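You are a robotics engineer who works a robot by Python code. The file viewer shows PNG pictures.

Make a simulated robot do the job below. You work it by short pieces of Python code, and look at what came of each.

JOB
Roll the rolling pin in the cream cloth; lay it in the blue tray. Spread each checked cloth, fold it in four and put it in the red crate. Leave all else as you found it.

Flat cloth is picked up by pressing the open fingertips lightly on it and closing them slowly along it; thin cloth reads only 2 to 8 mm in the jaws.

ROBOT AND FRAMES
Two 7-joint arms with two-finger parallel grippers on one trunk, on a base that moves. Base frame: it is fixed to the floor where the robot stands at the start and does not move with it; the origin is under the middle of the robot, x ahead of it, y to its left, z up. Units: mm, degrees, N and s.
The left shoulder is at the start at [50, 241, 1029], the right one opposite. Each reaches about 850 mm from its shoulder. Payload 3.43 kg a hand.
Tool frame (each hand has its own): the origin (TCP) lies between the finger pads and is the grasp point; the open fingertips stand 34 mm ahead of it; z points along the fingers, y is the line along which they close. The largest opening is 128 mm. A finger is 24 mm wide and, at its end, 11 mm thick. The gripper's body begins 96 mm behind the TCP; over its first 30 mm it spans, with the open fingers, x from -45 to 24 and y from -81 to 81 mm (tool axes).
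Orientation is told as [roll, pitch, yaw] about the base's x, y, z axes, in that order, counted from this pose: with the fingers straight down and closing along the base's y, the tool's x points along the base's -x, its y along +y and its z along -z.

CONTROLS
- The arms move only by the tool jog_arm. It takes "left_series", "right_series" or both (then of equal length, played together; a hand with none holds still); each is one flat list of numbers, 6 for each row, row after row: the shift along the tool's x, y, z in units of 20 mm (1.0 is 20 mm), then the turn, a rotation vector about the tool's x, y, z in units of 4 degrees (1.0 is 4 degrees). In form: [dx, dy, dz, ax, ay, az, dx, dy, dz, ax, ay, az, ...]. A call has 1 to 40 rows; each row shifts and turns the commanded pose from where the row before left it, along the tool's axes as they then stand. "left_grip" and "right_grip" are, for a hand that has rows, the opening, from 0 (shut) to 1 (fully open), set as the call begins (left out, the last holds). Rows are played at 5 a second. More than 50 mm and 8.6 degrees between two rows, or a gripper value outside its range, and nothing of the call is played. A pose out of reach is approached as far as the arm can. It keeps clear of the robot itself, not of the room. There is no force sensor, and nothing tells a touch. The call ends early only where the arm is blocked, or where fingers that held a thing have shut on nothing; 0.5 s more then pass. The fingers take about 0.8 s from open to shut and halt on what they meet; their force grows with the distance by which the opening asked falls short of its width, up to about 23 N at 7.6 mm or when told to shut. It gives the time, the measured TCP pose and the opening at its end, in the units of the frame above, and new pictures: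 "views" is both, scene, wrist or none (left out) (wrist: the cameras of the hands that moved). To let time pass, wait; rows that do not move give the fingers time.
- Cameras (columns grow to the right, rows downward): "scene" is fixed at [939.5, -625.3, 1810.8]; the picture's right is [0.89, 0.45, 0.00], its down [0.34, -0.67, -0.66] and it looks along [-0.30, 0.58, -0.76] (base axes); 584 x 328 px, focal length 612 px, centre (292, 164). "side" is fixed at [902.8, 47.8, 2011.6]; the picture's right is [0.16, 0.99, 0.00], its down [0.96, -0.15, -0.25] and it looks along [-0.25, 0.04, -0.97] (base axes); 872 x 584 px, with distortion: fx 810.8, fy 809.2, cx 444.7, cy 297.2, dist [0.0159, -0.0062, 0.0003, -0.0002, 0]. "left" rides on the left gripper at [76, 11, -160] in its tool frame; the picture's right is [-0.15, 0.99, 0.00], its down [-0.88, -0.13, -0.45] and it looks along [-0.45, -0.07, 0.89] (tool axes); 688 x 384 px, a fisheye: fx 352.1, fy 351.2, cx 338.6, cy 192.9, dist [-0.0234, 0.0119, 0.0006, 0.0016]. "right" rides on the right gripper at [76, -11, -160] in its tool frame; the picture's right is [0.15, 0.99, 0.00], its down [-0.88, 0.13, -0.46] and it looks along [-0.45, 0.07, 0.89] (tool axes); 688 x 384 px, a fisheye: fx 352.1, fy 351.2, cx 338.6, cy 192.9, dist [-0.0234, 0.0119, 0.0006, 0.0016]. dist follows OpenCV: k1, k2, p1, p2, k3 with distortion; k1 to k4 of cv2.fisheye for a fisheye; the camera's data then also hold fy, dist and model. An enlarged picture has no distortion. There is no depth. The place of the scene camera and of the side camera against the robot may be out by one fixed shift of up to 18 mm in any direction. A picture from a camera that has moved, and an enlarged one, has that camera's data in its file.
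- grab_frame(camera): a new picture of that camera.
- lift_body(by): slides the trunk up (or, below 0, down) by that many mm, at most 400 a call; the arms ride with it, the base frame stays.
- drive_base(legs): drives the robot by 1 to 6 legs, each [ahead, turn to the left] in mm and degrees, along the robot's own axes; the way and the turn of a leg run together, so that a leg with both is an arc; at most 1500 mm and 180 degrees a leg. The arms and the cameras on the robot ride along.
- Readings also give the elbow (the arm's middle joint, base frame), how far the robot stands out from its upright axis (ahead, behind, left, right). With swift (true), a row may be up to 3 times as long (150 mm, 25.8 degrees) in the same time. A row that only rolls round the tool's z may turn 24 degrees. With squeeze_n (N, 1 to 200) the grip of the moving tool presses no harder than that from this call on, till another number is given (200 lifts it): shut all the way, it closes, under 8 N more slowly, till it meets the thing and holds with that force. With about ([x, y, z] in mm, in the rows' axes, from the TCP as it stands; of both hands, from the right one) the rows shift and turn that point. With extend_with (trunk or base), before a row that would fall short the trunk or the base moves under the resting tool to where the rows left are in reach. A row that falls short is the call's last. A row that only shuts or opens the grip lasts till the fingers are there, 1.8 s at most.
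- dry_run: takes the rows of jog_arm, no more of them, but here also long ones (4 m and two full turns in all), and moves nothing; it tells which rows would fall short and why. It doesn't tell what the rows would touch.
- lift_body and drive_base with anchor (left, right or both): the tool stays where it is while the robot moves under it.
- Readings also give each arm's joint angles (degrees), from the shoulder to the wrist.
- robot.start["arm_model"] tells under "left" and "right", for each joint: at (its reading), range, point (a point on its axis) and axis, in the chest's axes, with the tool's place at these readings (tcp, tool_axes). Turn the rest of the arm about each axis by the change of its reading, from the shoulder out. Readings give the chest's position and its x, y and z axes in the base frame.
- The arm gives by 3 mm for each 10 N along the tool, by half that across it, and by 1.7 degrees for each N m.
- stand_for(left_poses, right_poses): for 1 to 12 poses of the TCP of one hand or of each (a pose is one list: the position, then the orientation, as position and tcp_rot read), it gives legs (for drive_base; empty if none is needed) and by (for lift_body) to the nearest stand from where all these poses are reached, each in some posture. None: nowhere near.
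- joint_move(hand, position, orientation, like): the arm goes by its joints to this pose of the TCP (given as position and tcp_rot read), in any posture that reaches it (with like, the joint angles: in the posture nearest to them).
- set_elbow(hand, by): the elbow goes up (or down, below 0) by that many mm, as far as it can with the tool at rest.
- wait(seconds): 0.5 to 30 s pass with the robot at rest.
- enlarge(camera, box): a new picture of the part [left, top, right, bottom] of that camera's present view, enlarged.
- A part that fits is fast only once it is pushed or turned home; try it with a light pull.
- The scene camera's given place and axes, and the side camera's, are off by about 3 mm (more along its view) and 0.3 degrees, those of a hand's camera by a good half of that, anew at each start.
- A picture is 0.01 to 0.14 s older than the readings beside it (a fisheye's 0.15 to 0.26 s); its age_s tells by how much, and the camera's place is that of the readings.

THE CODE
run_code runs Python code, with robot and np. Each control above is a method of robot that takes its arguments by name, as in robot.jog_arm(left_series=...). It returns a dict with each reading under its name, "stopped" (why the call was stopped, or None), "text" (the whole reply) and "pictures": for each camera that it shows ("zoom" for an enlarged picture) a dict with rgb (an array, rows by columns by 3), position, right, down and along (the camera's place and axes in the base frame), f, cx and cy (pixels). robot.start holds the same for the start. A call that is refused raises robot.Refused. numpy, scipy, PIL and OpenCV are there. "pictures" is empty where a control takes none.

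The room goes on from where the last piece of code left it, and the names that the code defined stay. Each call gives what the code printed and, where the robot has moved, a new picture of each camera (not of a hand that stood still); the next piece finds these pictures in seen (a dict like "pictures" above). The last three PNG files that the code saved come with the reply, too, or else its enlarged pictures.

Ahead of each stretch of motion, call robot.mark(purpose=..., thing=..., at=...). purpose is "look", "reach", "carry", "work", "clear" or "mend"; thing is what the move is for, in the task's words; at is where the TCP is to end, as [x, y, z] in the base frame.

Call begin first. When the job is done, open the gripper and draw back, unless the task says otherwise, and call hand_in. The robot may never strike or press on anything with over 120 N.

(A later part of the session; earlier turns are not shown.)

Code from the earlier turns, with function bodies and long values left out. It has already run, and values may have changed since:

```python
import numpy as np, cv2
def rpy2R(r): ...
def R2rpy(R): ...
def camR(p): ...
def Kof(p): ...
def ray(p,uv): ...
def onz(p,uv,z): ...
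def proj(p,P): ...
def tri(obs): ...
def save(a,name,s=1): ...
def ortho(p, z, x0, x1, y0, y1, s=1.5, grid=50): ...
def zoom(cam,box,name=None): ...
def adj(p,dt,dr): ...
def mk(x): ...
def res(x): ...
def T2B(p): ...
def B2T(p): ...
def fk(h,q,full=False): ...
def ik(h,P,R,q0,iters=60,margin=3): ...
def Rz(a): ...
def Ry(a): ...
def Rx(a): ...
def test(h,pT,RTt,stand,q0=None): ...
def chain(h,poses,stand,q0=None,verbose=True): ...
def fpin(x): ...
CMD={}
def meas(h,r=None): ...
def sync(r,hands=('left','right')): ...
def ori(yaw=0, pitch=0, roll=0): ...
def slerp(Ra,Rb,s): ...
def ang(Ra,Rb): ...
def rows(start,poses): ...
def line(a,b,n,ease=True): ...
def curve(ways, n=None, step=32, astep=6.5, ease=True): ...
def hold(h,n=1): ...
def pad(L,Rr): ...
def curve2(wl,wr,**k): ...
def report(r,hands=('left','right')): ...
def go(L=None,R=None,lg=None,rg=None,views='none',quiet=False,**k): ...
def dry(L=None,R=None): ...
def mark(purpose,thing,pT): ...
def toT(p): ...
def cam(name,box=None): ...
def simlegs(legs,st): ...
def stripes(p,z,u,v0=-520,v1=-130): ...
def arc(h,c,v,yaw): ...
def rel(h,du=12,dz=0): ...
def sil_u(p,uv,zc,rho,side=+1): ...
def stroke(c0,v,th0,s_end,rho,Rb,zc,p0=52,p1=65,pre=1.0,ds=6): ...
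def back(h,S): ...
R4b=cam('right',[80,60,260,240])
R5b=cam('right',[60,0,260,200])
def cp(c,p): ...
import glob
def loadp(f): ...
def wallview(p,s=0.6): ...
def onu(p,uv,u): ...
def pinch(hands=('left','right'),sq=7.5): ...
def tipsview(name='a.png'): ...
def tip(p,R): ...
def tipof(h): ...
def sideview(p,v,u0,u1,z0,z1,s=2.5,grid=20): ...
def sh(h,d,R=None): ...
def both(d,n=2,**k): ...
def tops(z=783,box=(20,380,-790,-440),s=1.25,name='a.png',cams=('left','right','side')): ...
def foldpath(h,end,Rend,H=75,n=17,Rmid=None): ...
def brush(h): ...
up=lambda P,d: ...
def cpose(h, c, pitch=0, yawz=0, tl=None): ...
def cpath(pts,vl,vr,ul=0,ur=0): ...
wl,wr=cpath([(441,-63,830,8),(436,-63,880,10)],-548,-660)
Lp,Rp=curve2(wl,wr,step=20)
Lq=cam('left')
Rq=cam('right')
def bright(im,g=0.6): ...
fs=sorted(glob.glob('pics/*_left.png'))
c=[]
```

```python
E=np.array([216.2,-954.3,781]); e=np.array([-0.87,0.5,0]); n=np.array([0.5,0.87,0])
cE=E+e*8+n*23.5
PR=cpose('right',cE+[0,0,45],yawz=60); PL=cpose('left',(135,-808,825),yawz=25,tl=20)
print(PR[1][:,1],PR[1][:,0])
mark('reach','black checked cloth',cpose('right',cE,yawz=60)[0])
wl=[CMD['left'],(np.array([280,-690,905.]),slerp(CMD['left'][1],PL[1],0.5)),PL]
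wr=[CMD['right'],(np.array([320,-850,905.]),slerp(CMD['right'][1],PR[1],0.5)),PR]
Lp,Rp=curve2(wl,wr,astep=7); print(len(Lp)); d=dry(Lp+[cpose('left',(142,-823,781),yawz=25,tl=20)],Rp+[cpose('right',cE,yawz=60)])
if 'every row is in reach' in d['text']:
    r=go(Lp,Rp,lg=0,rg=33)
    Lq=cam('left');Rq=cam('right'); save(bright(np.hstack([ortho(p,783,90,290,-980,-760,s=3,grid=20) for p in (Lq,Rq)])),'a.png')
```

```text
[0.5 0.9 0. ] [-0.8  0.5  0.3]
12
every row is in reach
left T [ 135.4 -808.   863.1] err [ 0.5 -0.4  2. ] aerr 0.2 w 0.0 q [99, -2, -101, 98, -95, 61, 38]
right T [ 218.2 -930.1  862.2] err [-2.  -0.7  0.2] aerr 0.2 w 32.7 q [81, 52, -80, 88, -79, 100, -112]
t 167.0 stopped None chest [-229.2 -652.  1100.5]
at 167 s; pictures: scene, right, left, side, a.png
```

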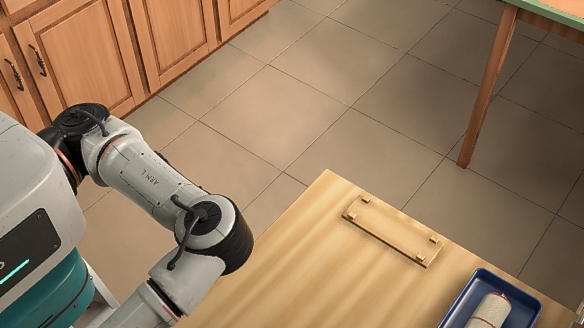

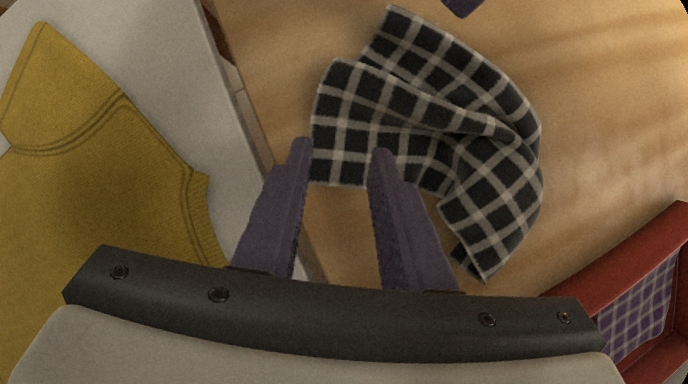

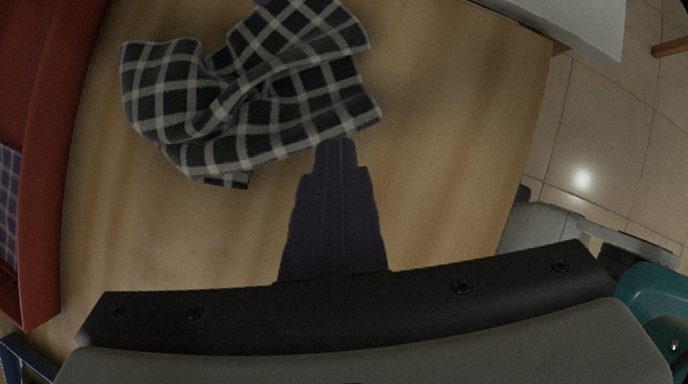

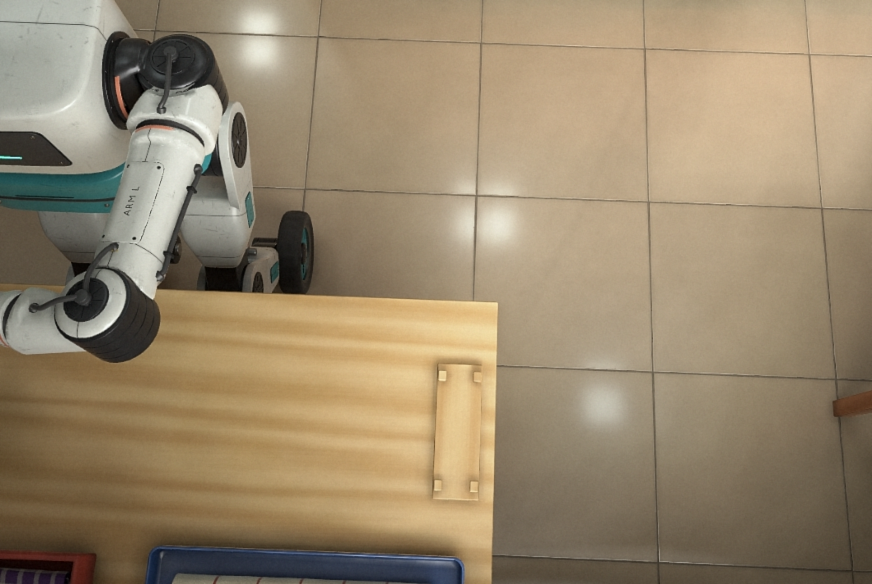

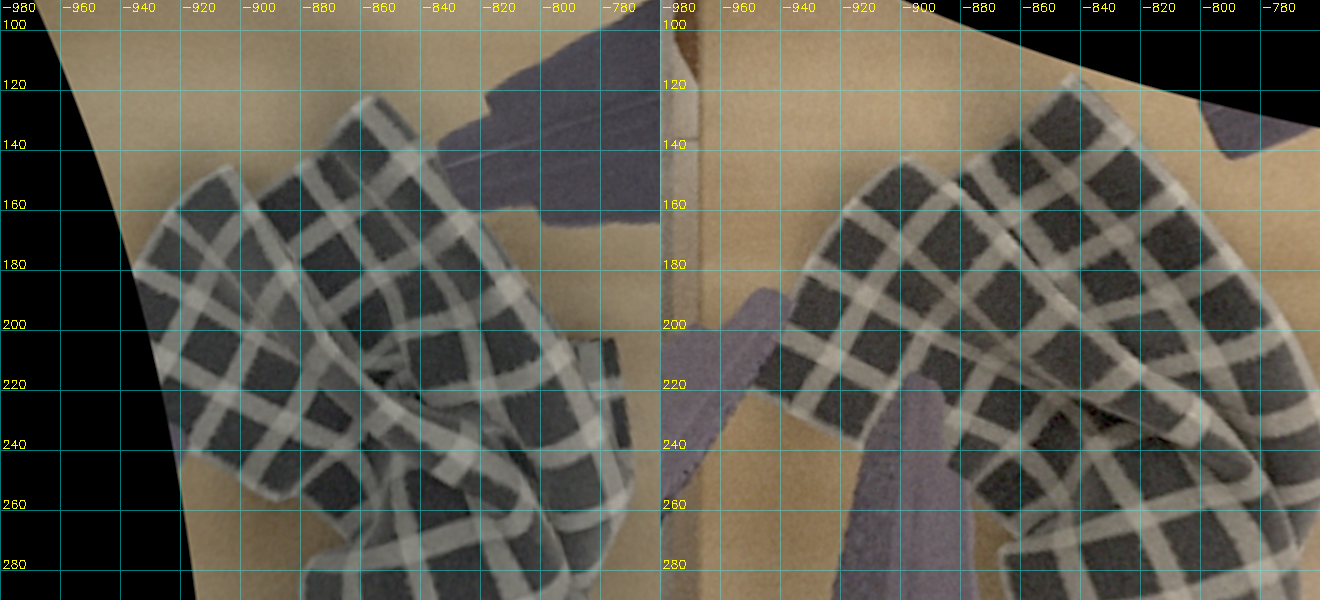

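```python
cE2=cE+[1.5,0.5,-0.6]
Lp=curve([CMD['left'],cpose('left',(139,-814,798),yawz=25,tl=20),cpose('left',(143,-822,783),yawz=25,tl=20)],n=4)+[cpose('left',(143,-822,779.3),yawz=25,tl=20)]
r=go(Lp,line(CMD['right'],cpose('right',cE2,yawz=60),5))
mark('work','black checked cloth',cpose('left',(110,-735,781),yawz=25,tl=20)[0])
r=go(R=hold('right'),rg=0,squeeze_n=7.5)
save(bright(np.hstack([cam('left',[240,70,440,240])['rgb'],cam('right',[240,70,440,240])['rgb']])),'a.png')
```

```text
left T [ 143.  -822.5  817.3] err [ 0.2 -0.8  1.9] aerr 0.2 w 0.0 q [94, -6, -105, 93, -99, 58, 38]
right T [ 219.7 -928.6  817.6] err [-2.   0.3  1.2] aerr 0.3 w 32.7 q [77, 52, -81, 87, -82, 96, -114]
t 168.4 stopped None chest [-229.4 -651.9 1100.5]
right T [ 219.6 -929.2  817.6] err [-2.1 -0.3  1.2] aerr 0.3 w 2.7 q [76, 52, -81, 87, -82, 95, -114]
t 171.5 stopped None chest [-229.4 -651.9 1100.5]
at 172 s; pictures: scene, right, left, side, a.png
```

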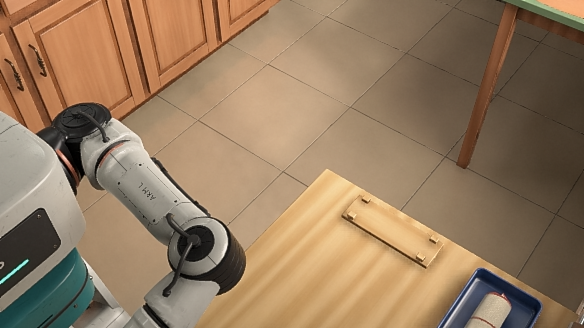

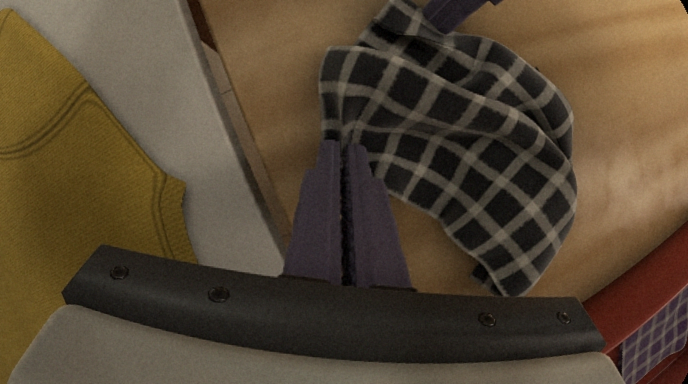

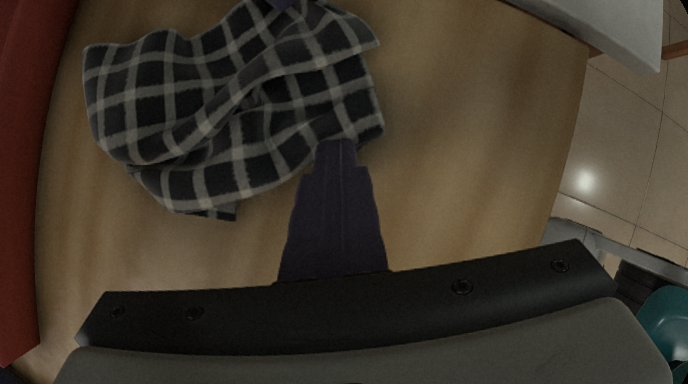

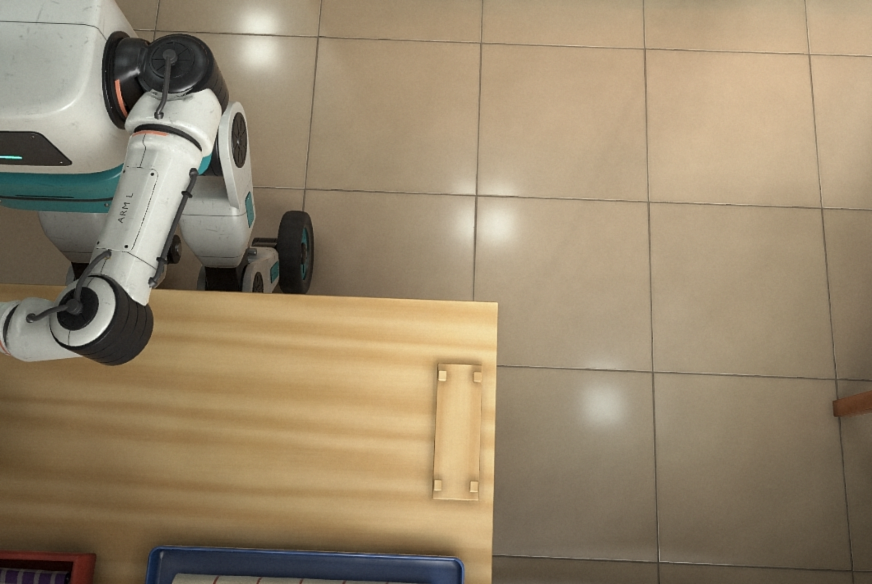

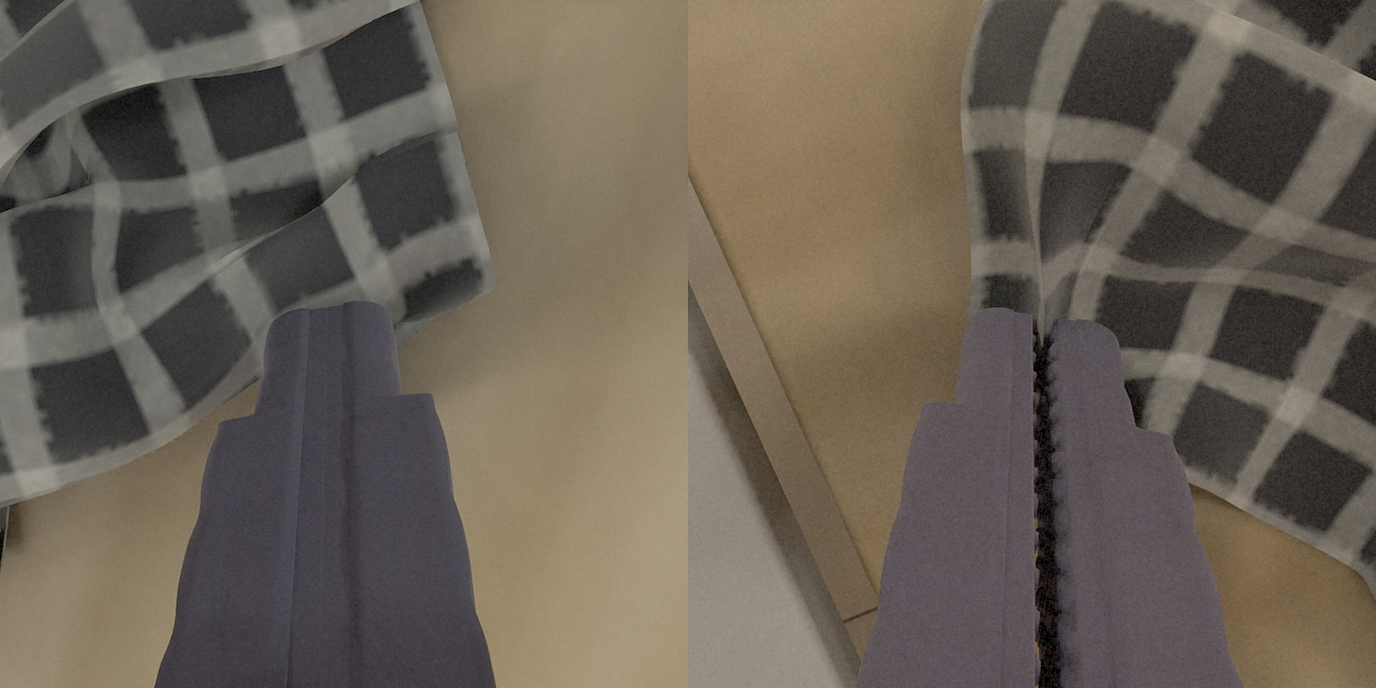

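```python
A_=cpose('left',(143,-822,778.3),yawz=25,tl=20); B_=cpose('left',(116,-732,778.6),yawz=25,tl=20)
r=go(L=[A_])
Lp=line(A_,B_,9)
r=go(Lp,line(CMD['right'],sh('right',(0,0,18)),9))
save(bright(np.hstack([cam('left',[200,0,480,240])['rgb'],cam('right',[260,0,600,240])['rgb']])),'a.png')
```

```text
left T [ 143.1 -822.3  816.9] err [ 0.2 -0.6  2.5] aerr 0.3 w 0.0 q [94, -6, -105, 93, -99, 58, 38]
t 171.9 stopped None chest [-229.4 -651.9 1100.5]
left T [ 116.  -732.2  816.5] err [ 0.2 -0.5  1.8] aerr 0.1 w 0.0 q [98, 9, -108, 114, -104, 56, 45]
right T [ 219.5 -928.8  835. ] err [-2.2  0.1  0.6] aerr 0.3 w 2.7 q [78, 52, -80, 88, -81, 98, -113]
t 174.1 stopped None chest [-229.2 -652.1 1098.3]
at 174 s; pictures: scene, right, left, side, a.png
```

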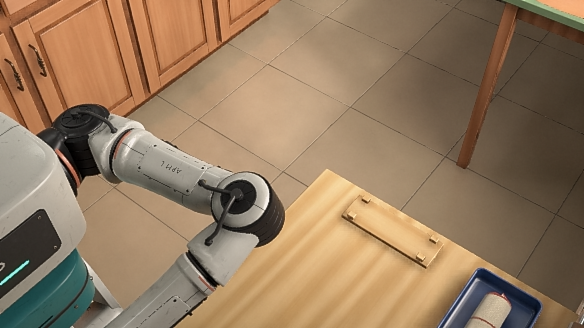

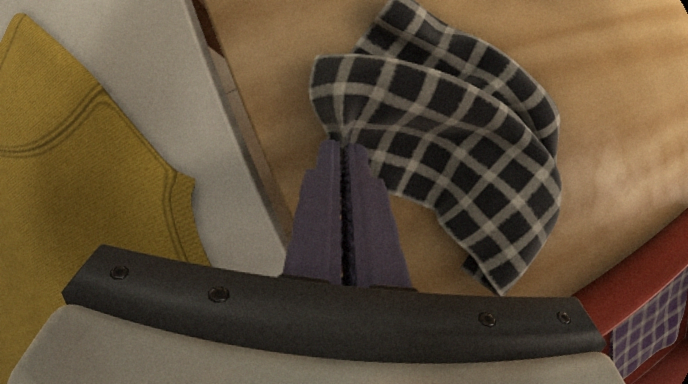

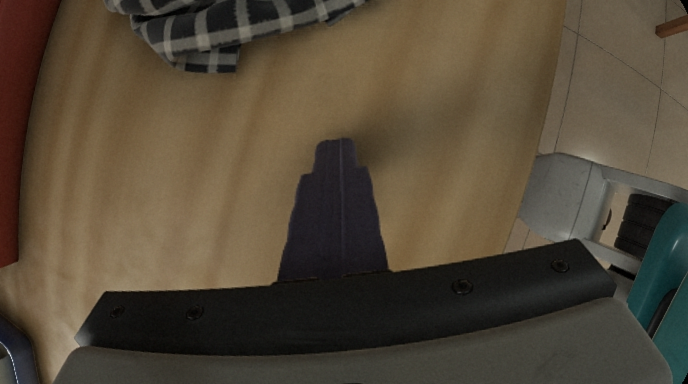

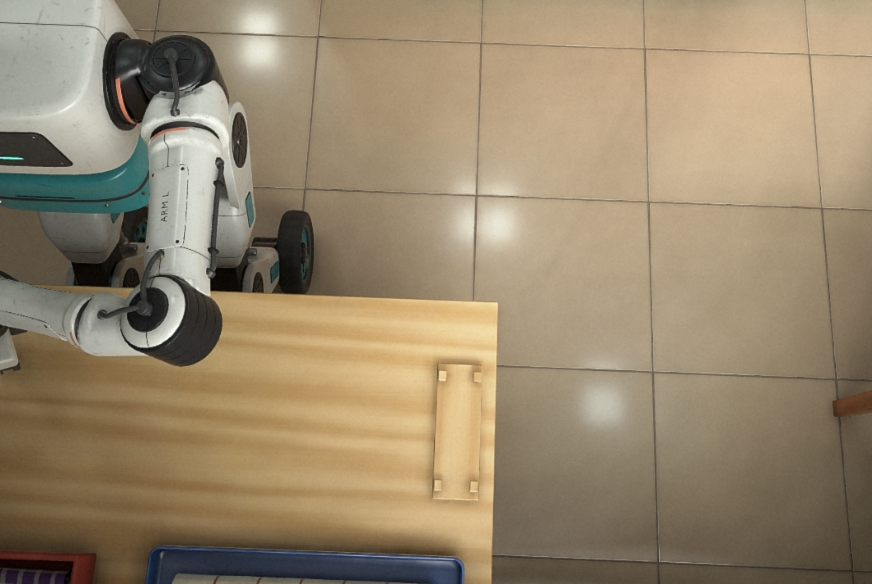

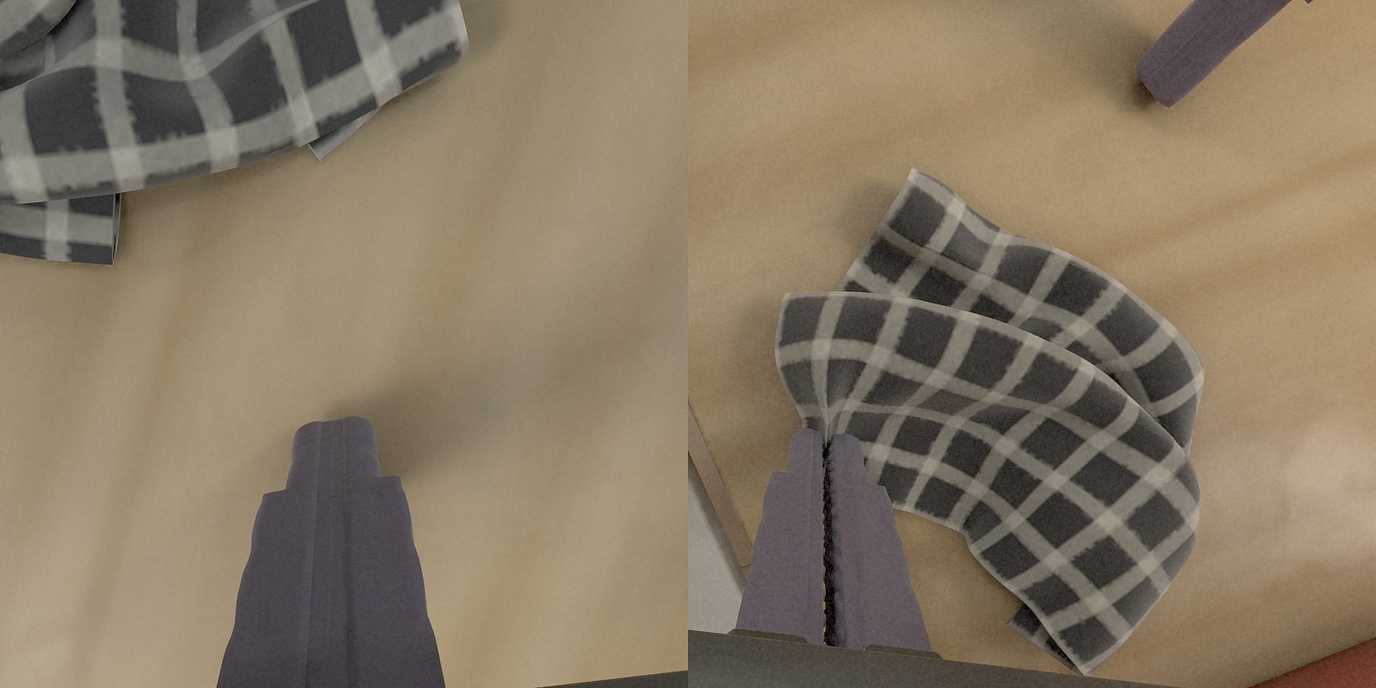

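```python
La=cam('left',[200,0,480,240]); print('F',onz(La,(320,159),783),'G',onz(La,(113,264),783))
mark('mend','black checked cloth',cpose('right',(45,-945,905),yawz=45)[0])
wr=[CMD['right'],cpose('right',(185,-940,850),yawz=56),cpose('right',(110,-947,890),yawz=48),cpose('right',(55,-945,900),yawz=42)]
wl=[CMD['left'],cpose('left',(125,-740,820),yawz=25,tl=18),cpose('left',(145,-770,850),yawz=20,tl=16)]
Lp,Rp=curve2(wl,wr,step=16); d=dry(Lp,Rp)
if 'every row is in reach' in d['text']:
    r=go(Lp,Rp,lg=36,squeeze_n=7.5)
    Lq=cam('left');Rq=cam('right'); save(bright(np.hstack([ortho(p,783,20,340,-980,-720,s=2.5,grid=20) for p in (Lq,Rq)])),'a.png')
```

```text
F [ 150.5 -820.9  783. ] G [ 199.  -777.6  783. ]
every row is in reach
left T [ 146.6 -772.1  887.9] err [ 0.9 -0.1  1.9] aerr 0.3 w 35.9 q [102, 3, -99, 99, -86, 66, 26]
right T [  52.2 -943.4  936.5] err [-2.2  1.   0.5] aerr 0.5 w 2.7 q [85, 82, -71, 128, -64, 99, -82]
t 177.4 stopped None chest [-229.2 -652.  1099.5]
at 177 s; pictures: scene, right, left, side, a.png
```

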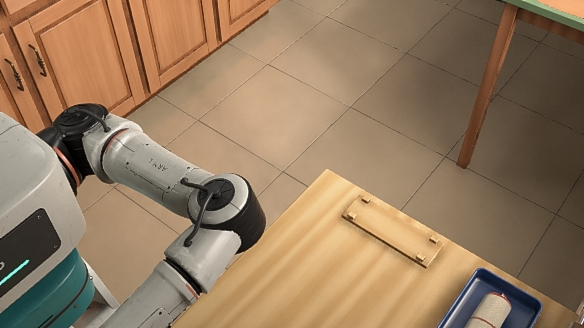

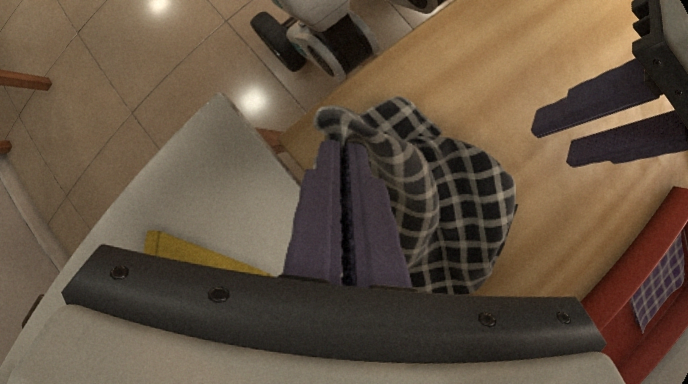

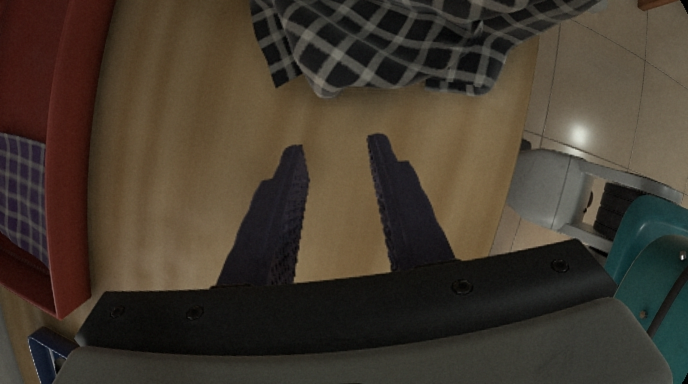

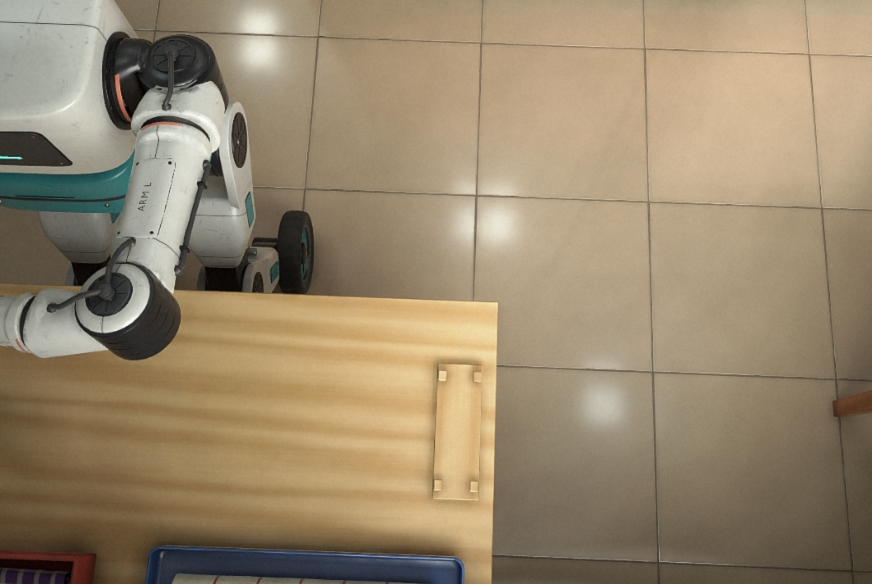

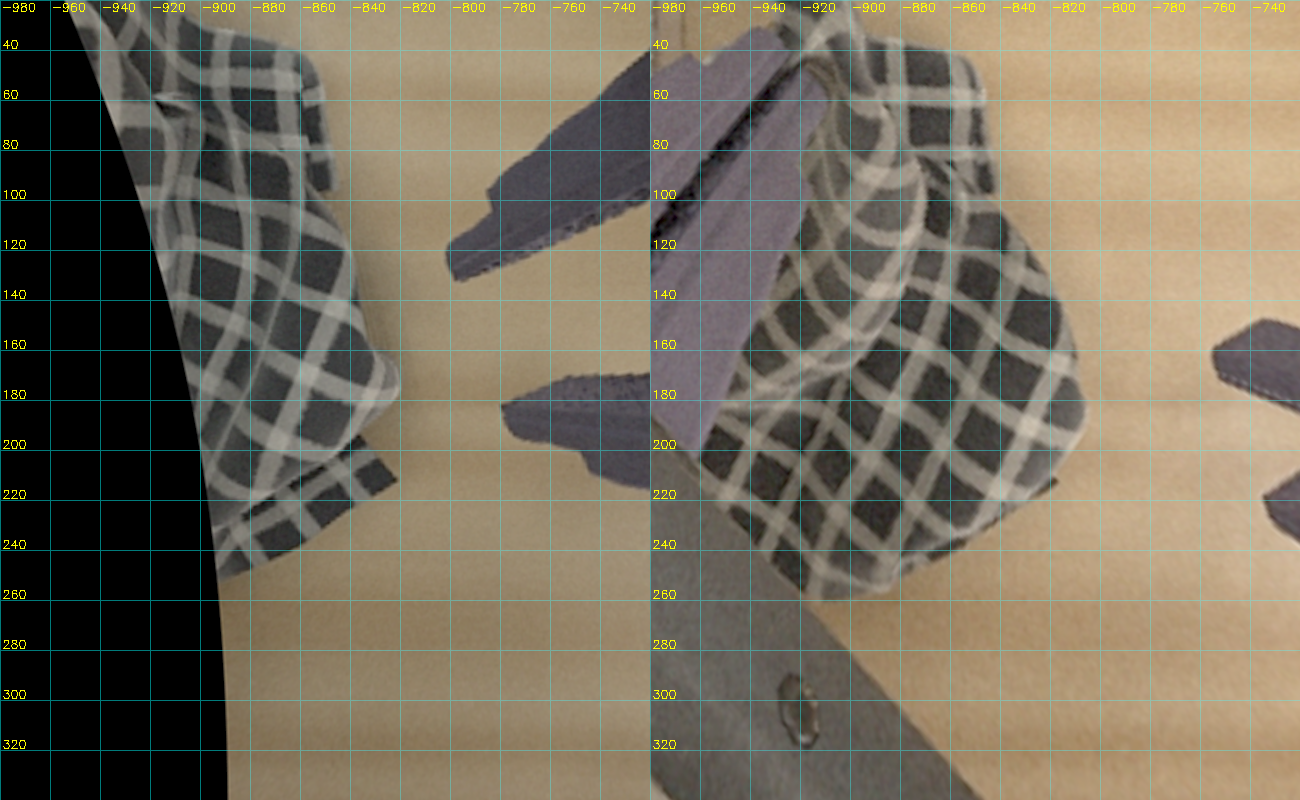

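```python
mark('mend','black checked cloth',(190,-700,1195))
Rh=Rz(25)@Ry(-40)@ori(-75)
wr=[CMD['right'],tip((90,-900,1010),slerp(CMD['right'][1],Rh,0.3)),tip((160,-790,1130),slerp(CMD['right'][1],Rh,0.75)),tip((200,-690,1168),Rh)]
wl=[CMD['left'],(np.array([180,-600,930.]),ori(95,0,-35)),(np.array([200,-470,940.]),ori(90,0,-68))]
Lp,Rp=curve2(wl,wr,step=26); print(len(Lp)); d=dry(Lp,Rp)
if 'every row is in reach' in d['text']:
    r=go(Lp,Rp)
```

```text
16
every row is in reach
left T [ 200.1 -469.2  940.7] err [0.1 0.8 0.7] aerr 0.5 w 35.9 q [66, 71, -74, 101, -31, 61, -84]
right T [ 179.8 -699.4 1194.4] err [-0.4 -0.2  0.4] aerr 0.5 w 2.7 q [121, 31, -66, 112, -85, 96, -43]
t 181.2 stopped None chest [-229.1 -652.4 1100.5]
at 181 s; pictures: scene, right, left, side
```

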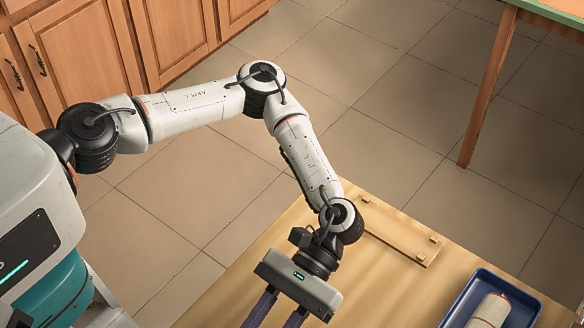

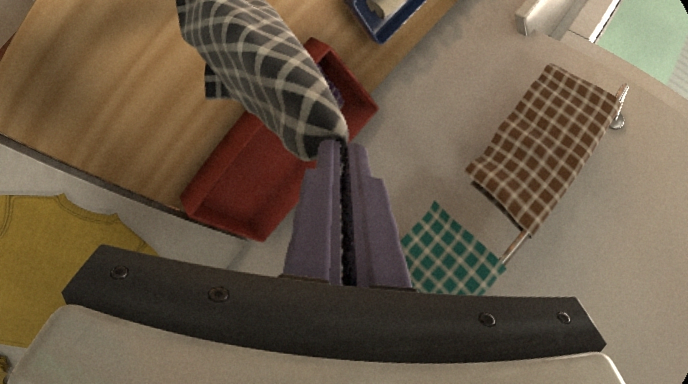

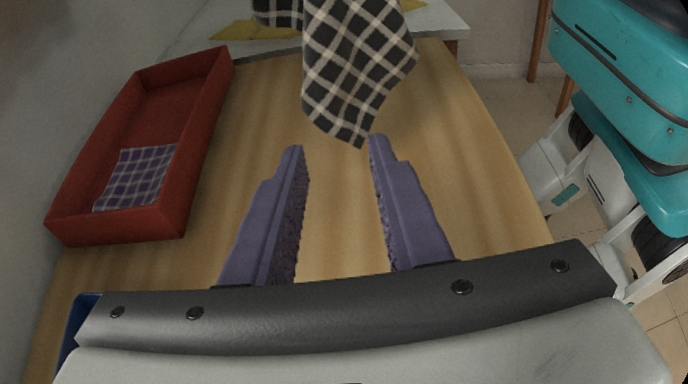

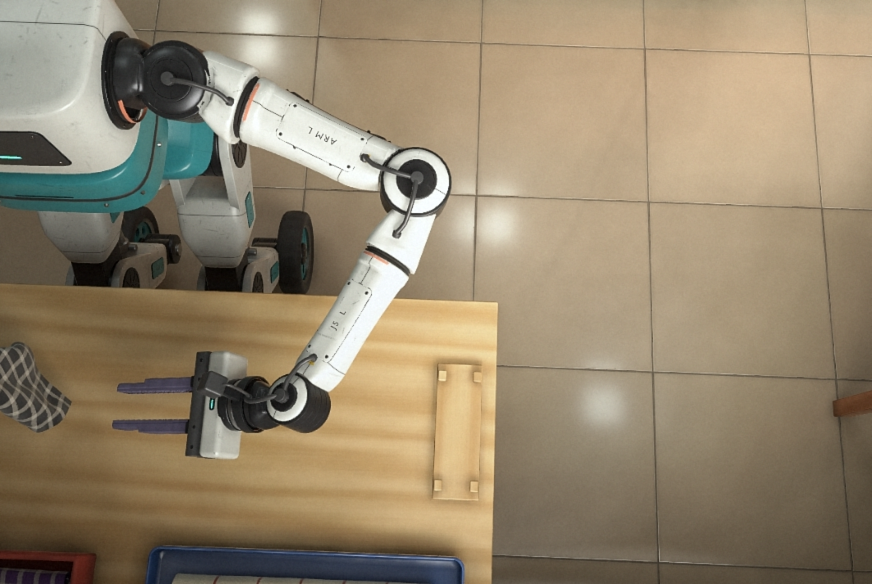

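```python
r=robot.wait(seconds=1.5)
La=cam('left',[220,0,450,170]); Ra=cam('right',[150,0,370,170]); Sa=cam('side',[0,320,130,450])
save(bright(La['rgb']),'a.png'); save(bright(Ra['rgb']),'b.png'); save(bright(Sa['rgb']),'c.png')
Wb=cam('right',[390,50,640,300])
```

```text
at 187 s; pictures: scene, side, a.png, b.png, c.png
```

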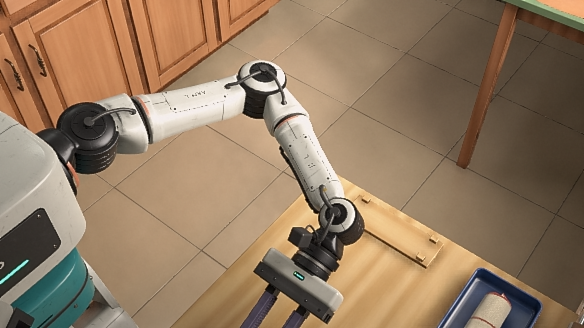

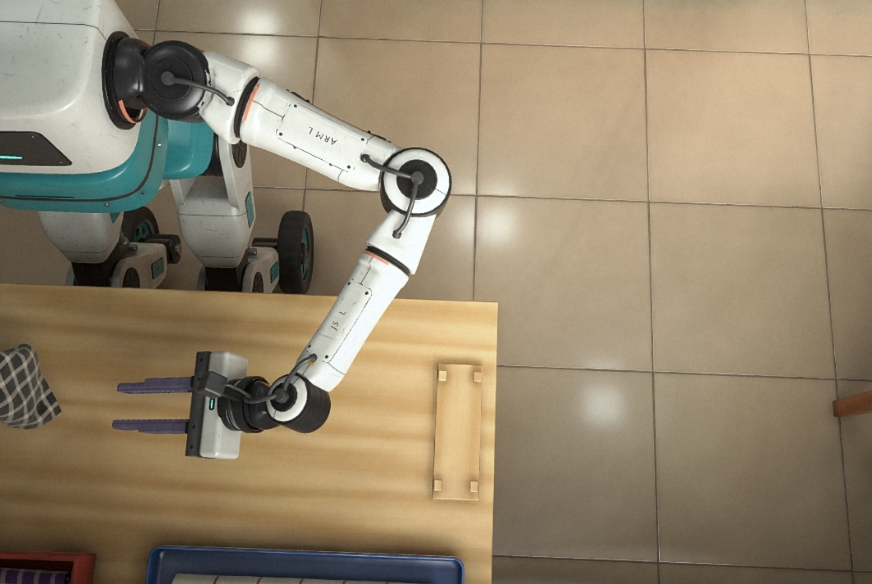

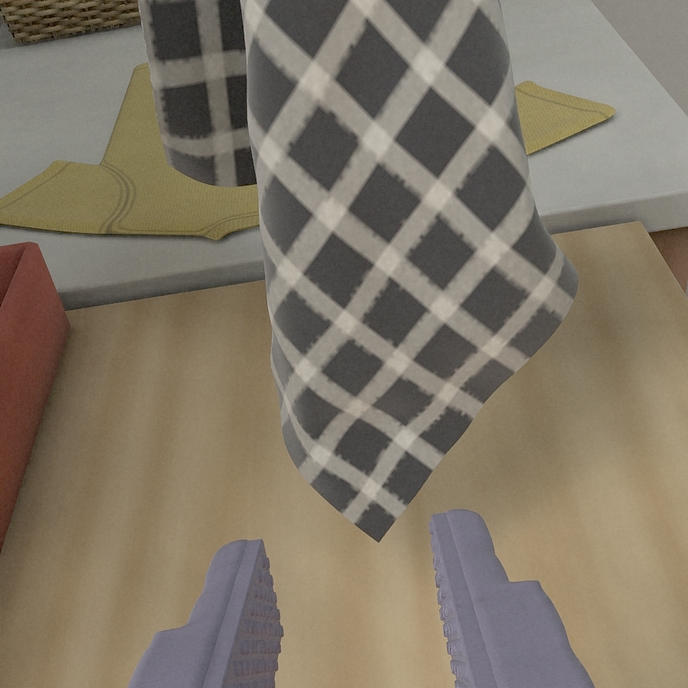

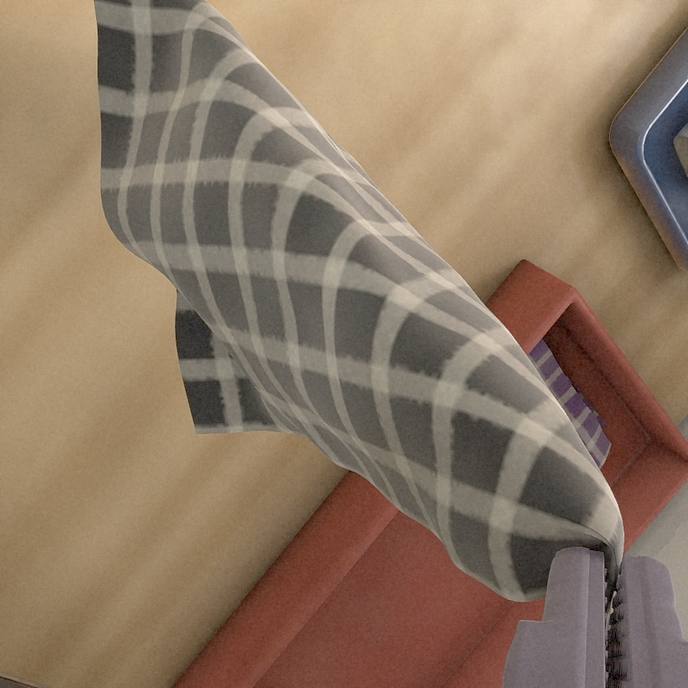

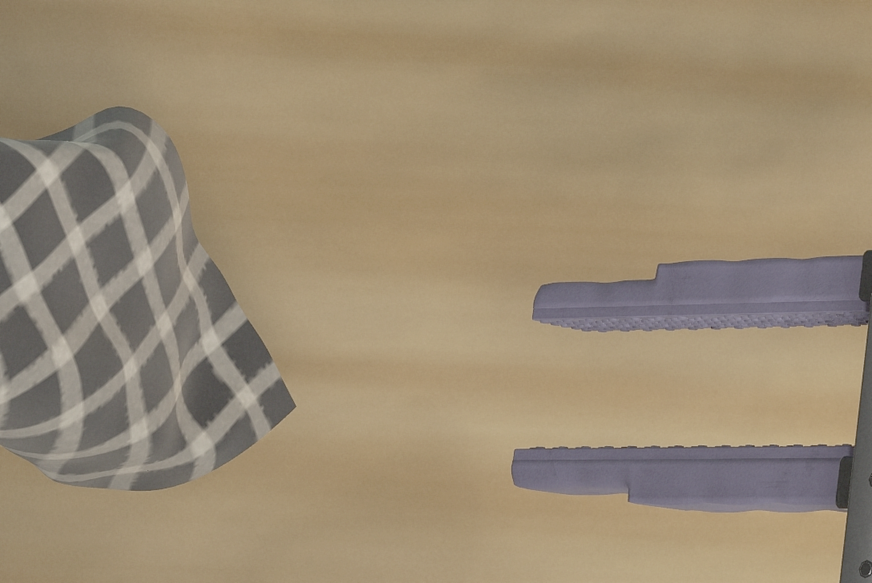

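```python
print('G',tri([(La,(380,541)),(Sa,(296,406))]))
T_=tipof('right'); d_=ray(Ra,(197,433))[0]; o_=Ra['position']
for t in (380,400,420,440,460,480): X=o_+d_*t; print(t,X,round(np.linalg.norm(X-T_)),proj(La,X))
print('edge ray',[ (t,o_+ray(Ra,(178,310))[0]*t) for t in (440,460)])
print('left flank',[La['position']+ray(La,(165,165))[0]*t for t in (370,400,430)])
for tl in (20,25,30):
    R2=Rz(15)@Ry(-tl)@ori(-205)
    Rp=curve([CMD['right'],tip((200,-690,1165),slerp(CMD['right'][1],R2,0.5)),tip((200,-690,1160),R2)],astep=7); print(tl,len(Rp)); dry(R=Rp)
```

```text
G (array([ 197.1, -618.4,  835.7]), [0.1, 0.1])
380 [ 207.  -745.6  963.1] 212 [293.7  73.5]
400 [ 216.1 -748.7  945.6] 231 [279.7 125.2]
420 [ 225.1 -751.8  928. ] 249 [266.8 172.4]
440 [ 234.1 -754.9  910.4] 268 [255.  215.9]
460 [ 243.1 -758.   892.8] 287 [244.2 255.9]
480 [ 252.1 -761.1  875.2] 306 [234.1 292.9]
edge ray [(440, array([ 205.1, -718.3,  892.3])), (460, array([ 212.8, -719.7,  873.9]))]
left flank [array([ 254.9, -695.4,  955.8]), array([ 260.3, -723.4,  946.5]), array([ 265.8, -751.4,  937.3])]
20 21
every row is in reach
25 21
every row is in reach
30 21
every row is in reach
at 188 s; pictures: scene, side
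```

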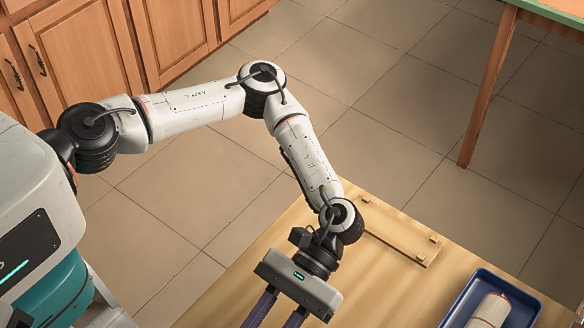

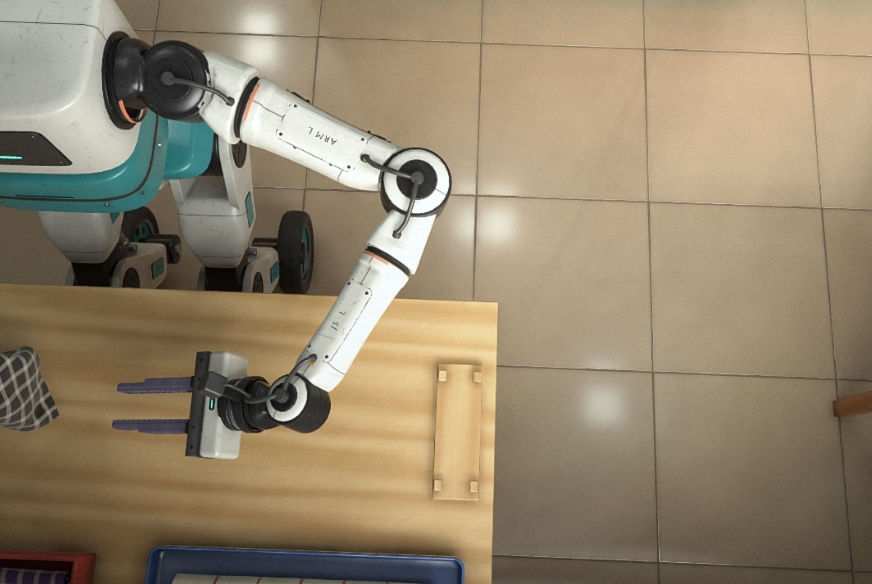

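```python
ps={c:cam(c) for c in ['scene','side','left','right']}
save(ps['side']['rgb'],'a.png')
save(ps['scene']['rgb'],'b.png',2)
save(np.hstack([bright(ps['left']['rgb']),bright(ps['right']['rgb'])]),'c.png')
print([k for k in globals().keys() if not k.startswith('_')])
```

```text
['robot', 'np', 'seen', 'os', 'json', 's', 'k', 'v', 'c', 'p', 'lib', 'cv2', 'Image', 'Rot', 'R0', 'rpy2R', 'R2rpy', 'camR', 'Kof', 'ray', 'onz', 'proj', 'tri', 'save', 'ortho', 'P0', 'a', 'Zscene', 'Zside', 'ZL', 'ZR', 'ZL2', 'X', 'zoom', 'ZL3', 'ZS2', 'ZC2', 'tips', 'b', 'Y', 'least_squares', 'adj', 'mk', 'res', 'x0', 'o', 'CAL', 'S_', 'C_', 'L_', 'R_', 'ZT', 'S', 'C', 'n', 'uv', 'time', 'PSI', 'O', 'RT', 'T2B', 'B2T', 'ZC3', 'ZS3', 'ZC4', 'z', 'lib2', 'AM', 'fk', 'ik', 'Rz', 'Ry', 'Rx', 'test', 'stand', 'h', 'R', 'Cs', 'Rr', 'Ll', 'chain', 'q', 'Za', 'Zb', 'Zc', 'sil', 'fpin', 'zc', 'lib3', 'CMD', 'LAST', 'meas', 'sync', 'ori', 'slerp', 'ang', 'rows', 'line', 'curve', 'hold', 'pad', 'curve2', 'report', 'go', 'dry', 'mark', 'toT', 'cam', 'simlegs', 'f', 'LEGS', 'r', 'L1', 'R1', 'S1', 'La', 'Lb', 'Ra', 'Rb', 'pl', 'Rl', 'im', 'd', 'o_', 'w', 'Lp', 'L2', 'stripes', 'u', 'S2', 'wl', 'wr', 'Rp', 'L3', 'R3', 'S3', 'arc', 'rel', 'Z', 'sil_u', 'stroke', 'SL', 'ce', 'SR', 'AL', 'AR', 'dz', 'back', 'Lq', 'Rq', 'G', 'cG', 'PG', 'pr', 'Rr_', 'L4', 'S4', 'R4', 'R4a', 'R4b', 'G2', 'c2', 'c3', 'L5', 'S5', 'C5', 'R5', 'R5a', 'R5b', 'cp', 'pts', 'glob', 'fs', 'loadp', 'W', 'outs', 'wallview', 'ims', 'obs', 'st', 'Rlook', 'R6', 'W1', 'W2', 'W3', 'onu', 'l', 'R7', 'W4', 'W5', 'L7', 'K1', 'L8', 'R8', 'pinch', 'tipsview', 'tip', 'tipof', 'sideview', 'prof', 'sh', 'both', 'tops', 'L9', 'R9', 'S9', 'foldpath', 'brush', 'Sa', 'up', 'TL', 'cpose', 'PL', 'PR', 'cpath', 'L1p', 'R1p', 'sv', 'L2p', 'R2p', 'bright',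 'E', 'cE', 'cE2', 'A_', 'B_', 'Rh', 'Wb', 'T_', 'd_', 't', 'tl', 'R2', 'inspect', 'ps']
at 188 s; pictures: a.png, b.png, c.png
```

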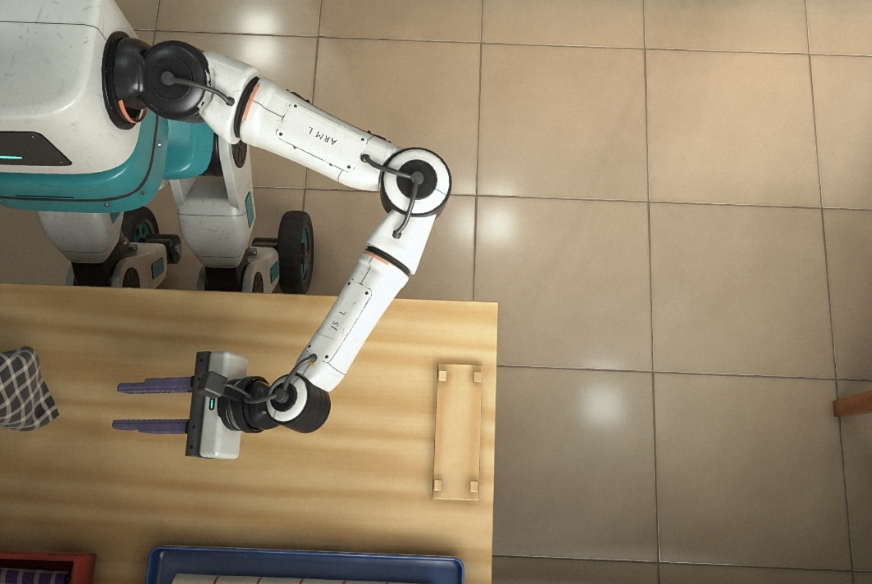

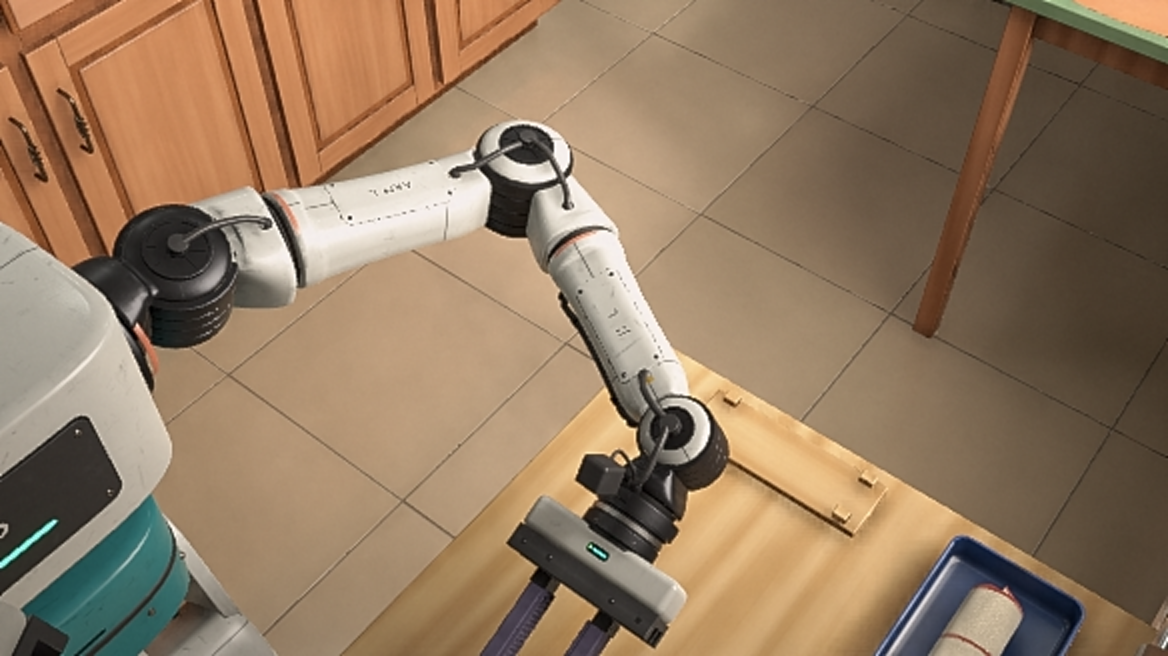

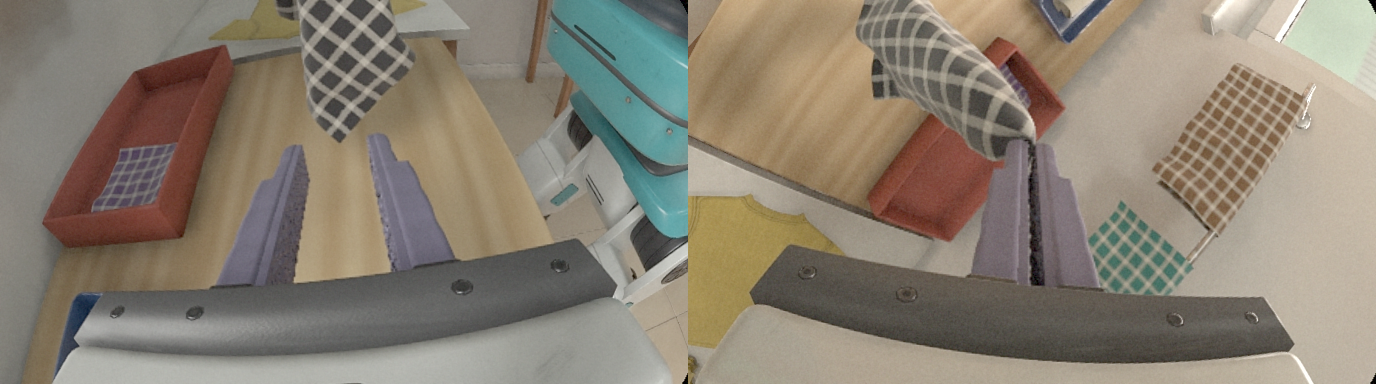

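```python
R2=Rz(15)@Ry(-25)@ori(-205)
Rp=curve([CMD['right'],tip((200,-690,1165),slerp(CMD['right'][1],R2,0.5)),tip((200,-690,1160),R2)],astep=7)
print(len(Rp))
d=dry(None,Rp); print(d['text'][:400])
```

```text
21
every row is in reach
every row is in reach
at 188 s; pictures: scene, side
```

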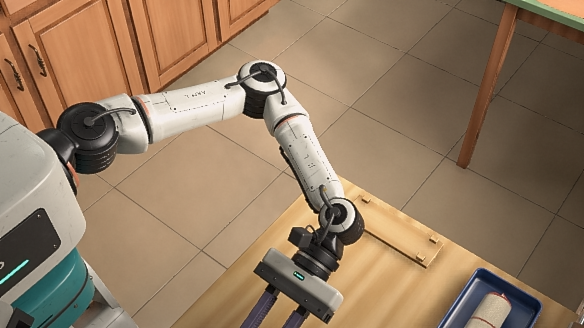

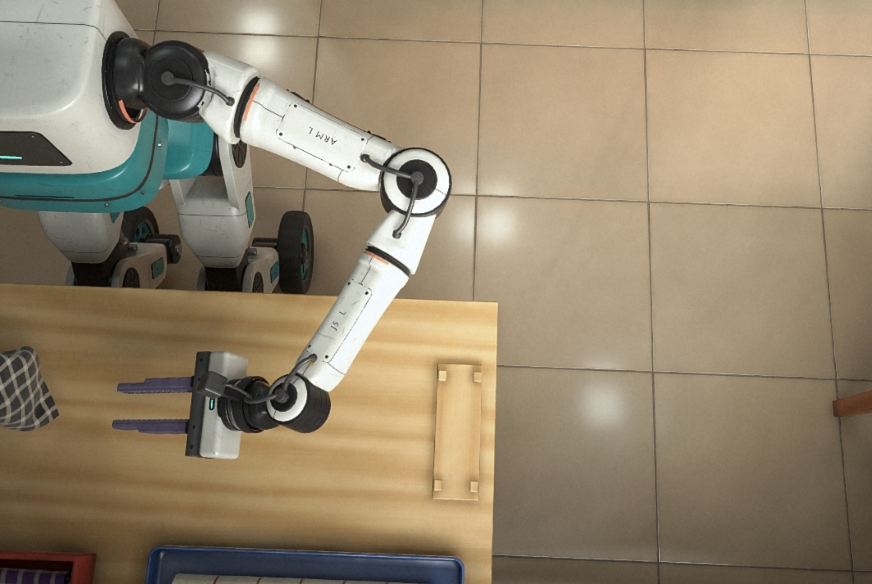

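```python
mark('work','black checked cloth: turn a free corner to the left hand',Rp[-1][0])
r=go(None,Rp)
r=robot.wait(seconds=1.0)
ps={c:cam(c) for c in ['side','left','right']}
save(np.hstack([bright(ps['left']['rgb']),bright(ps['right']['rgb'])]),'c.png')
save(bright(cam('left',[230,0,450,180])['rgb']),'a.png')
save(bright(cam('side',[0,300,200,480])['rgb']),'b.png')
```

```text
right T [ 185.7 -694.3 1191.3] err [-0.4 -0.5  0.5] aerr 0.4 w 2.7 q [131, 23, -80, 95, -71, 99, 87]
t 192.2 stopped None chest [-229.2 -652.1 1099.9]
at 194 s; pictures: scene, right, side, c.png, a.png, b.png
```

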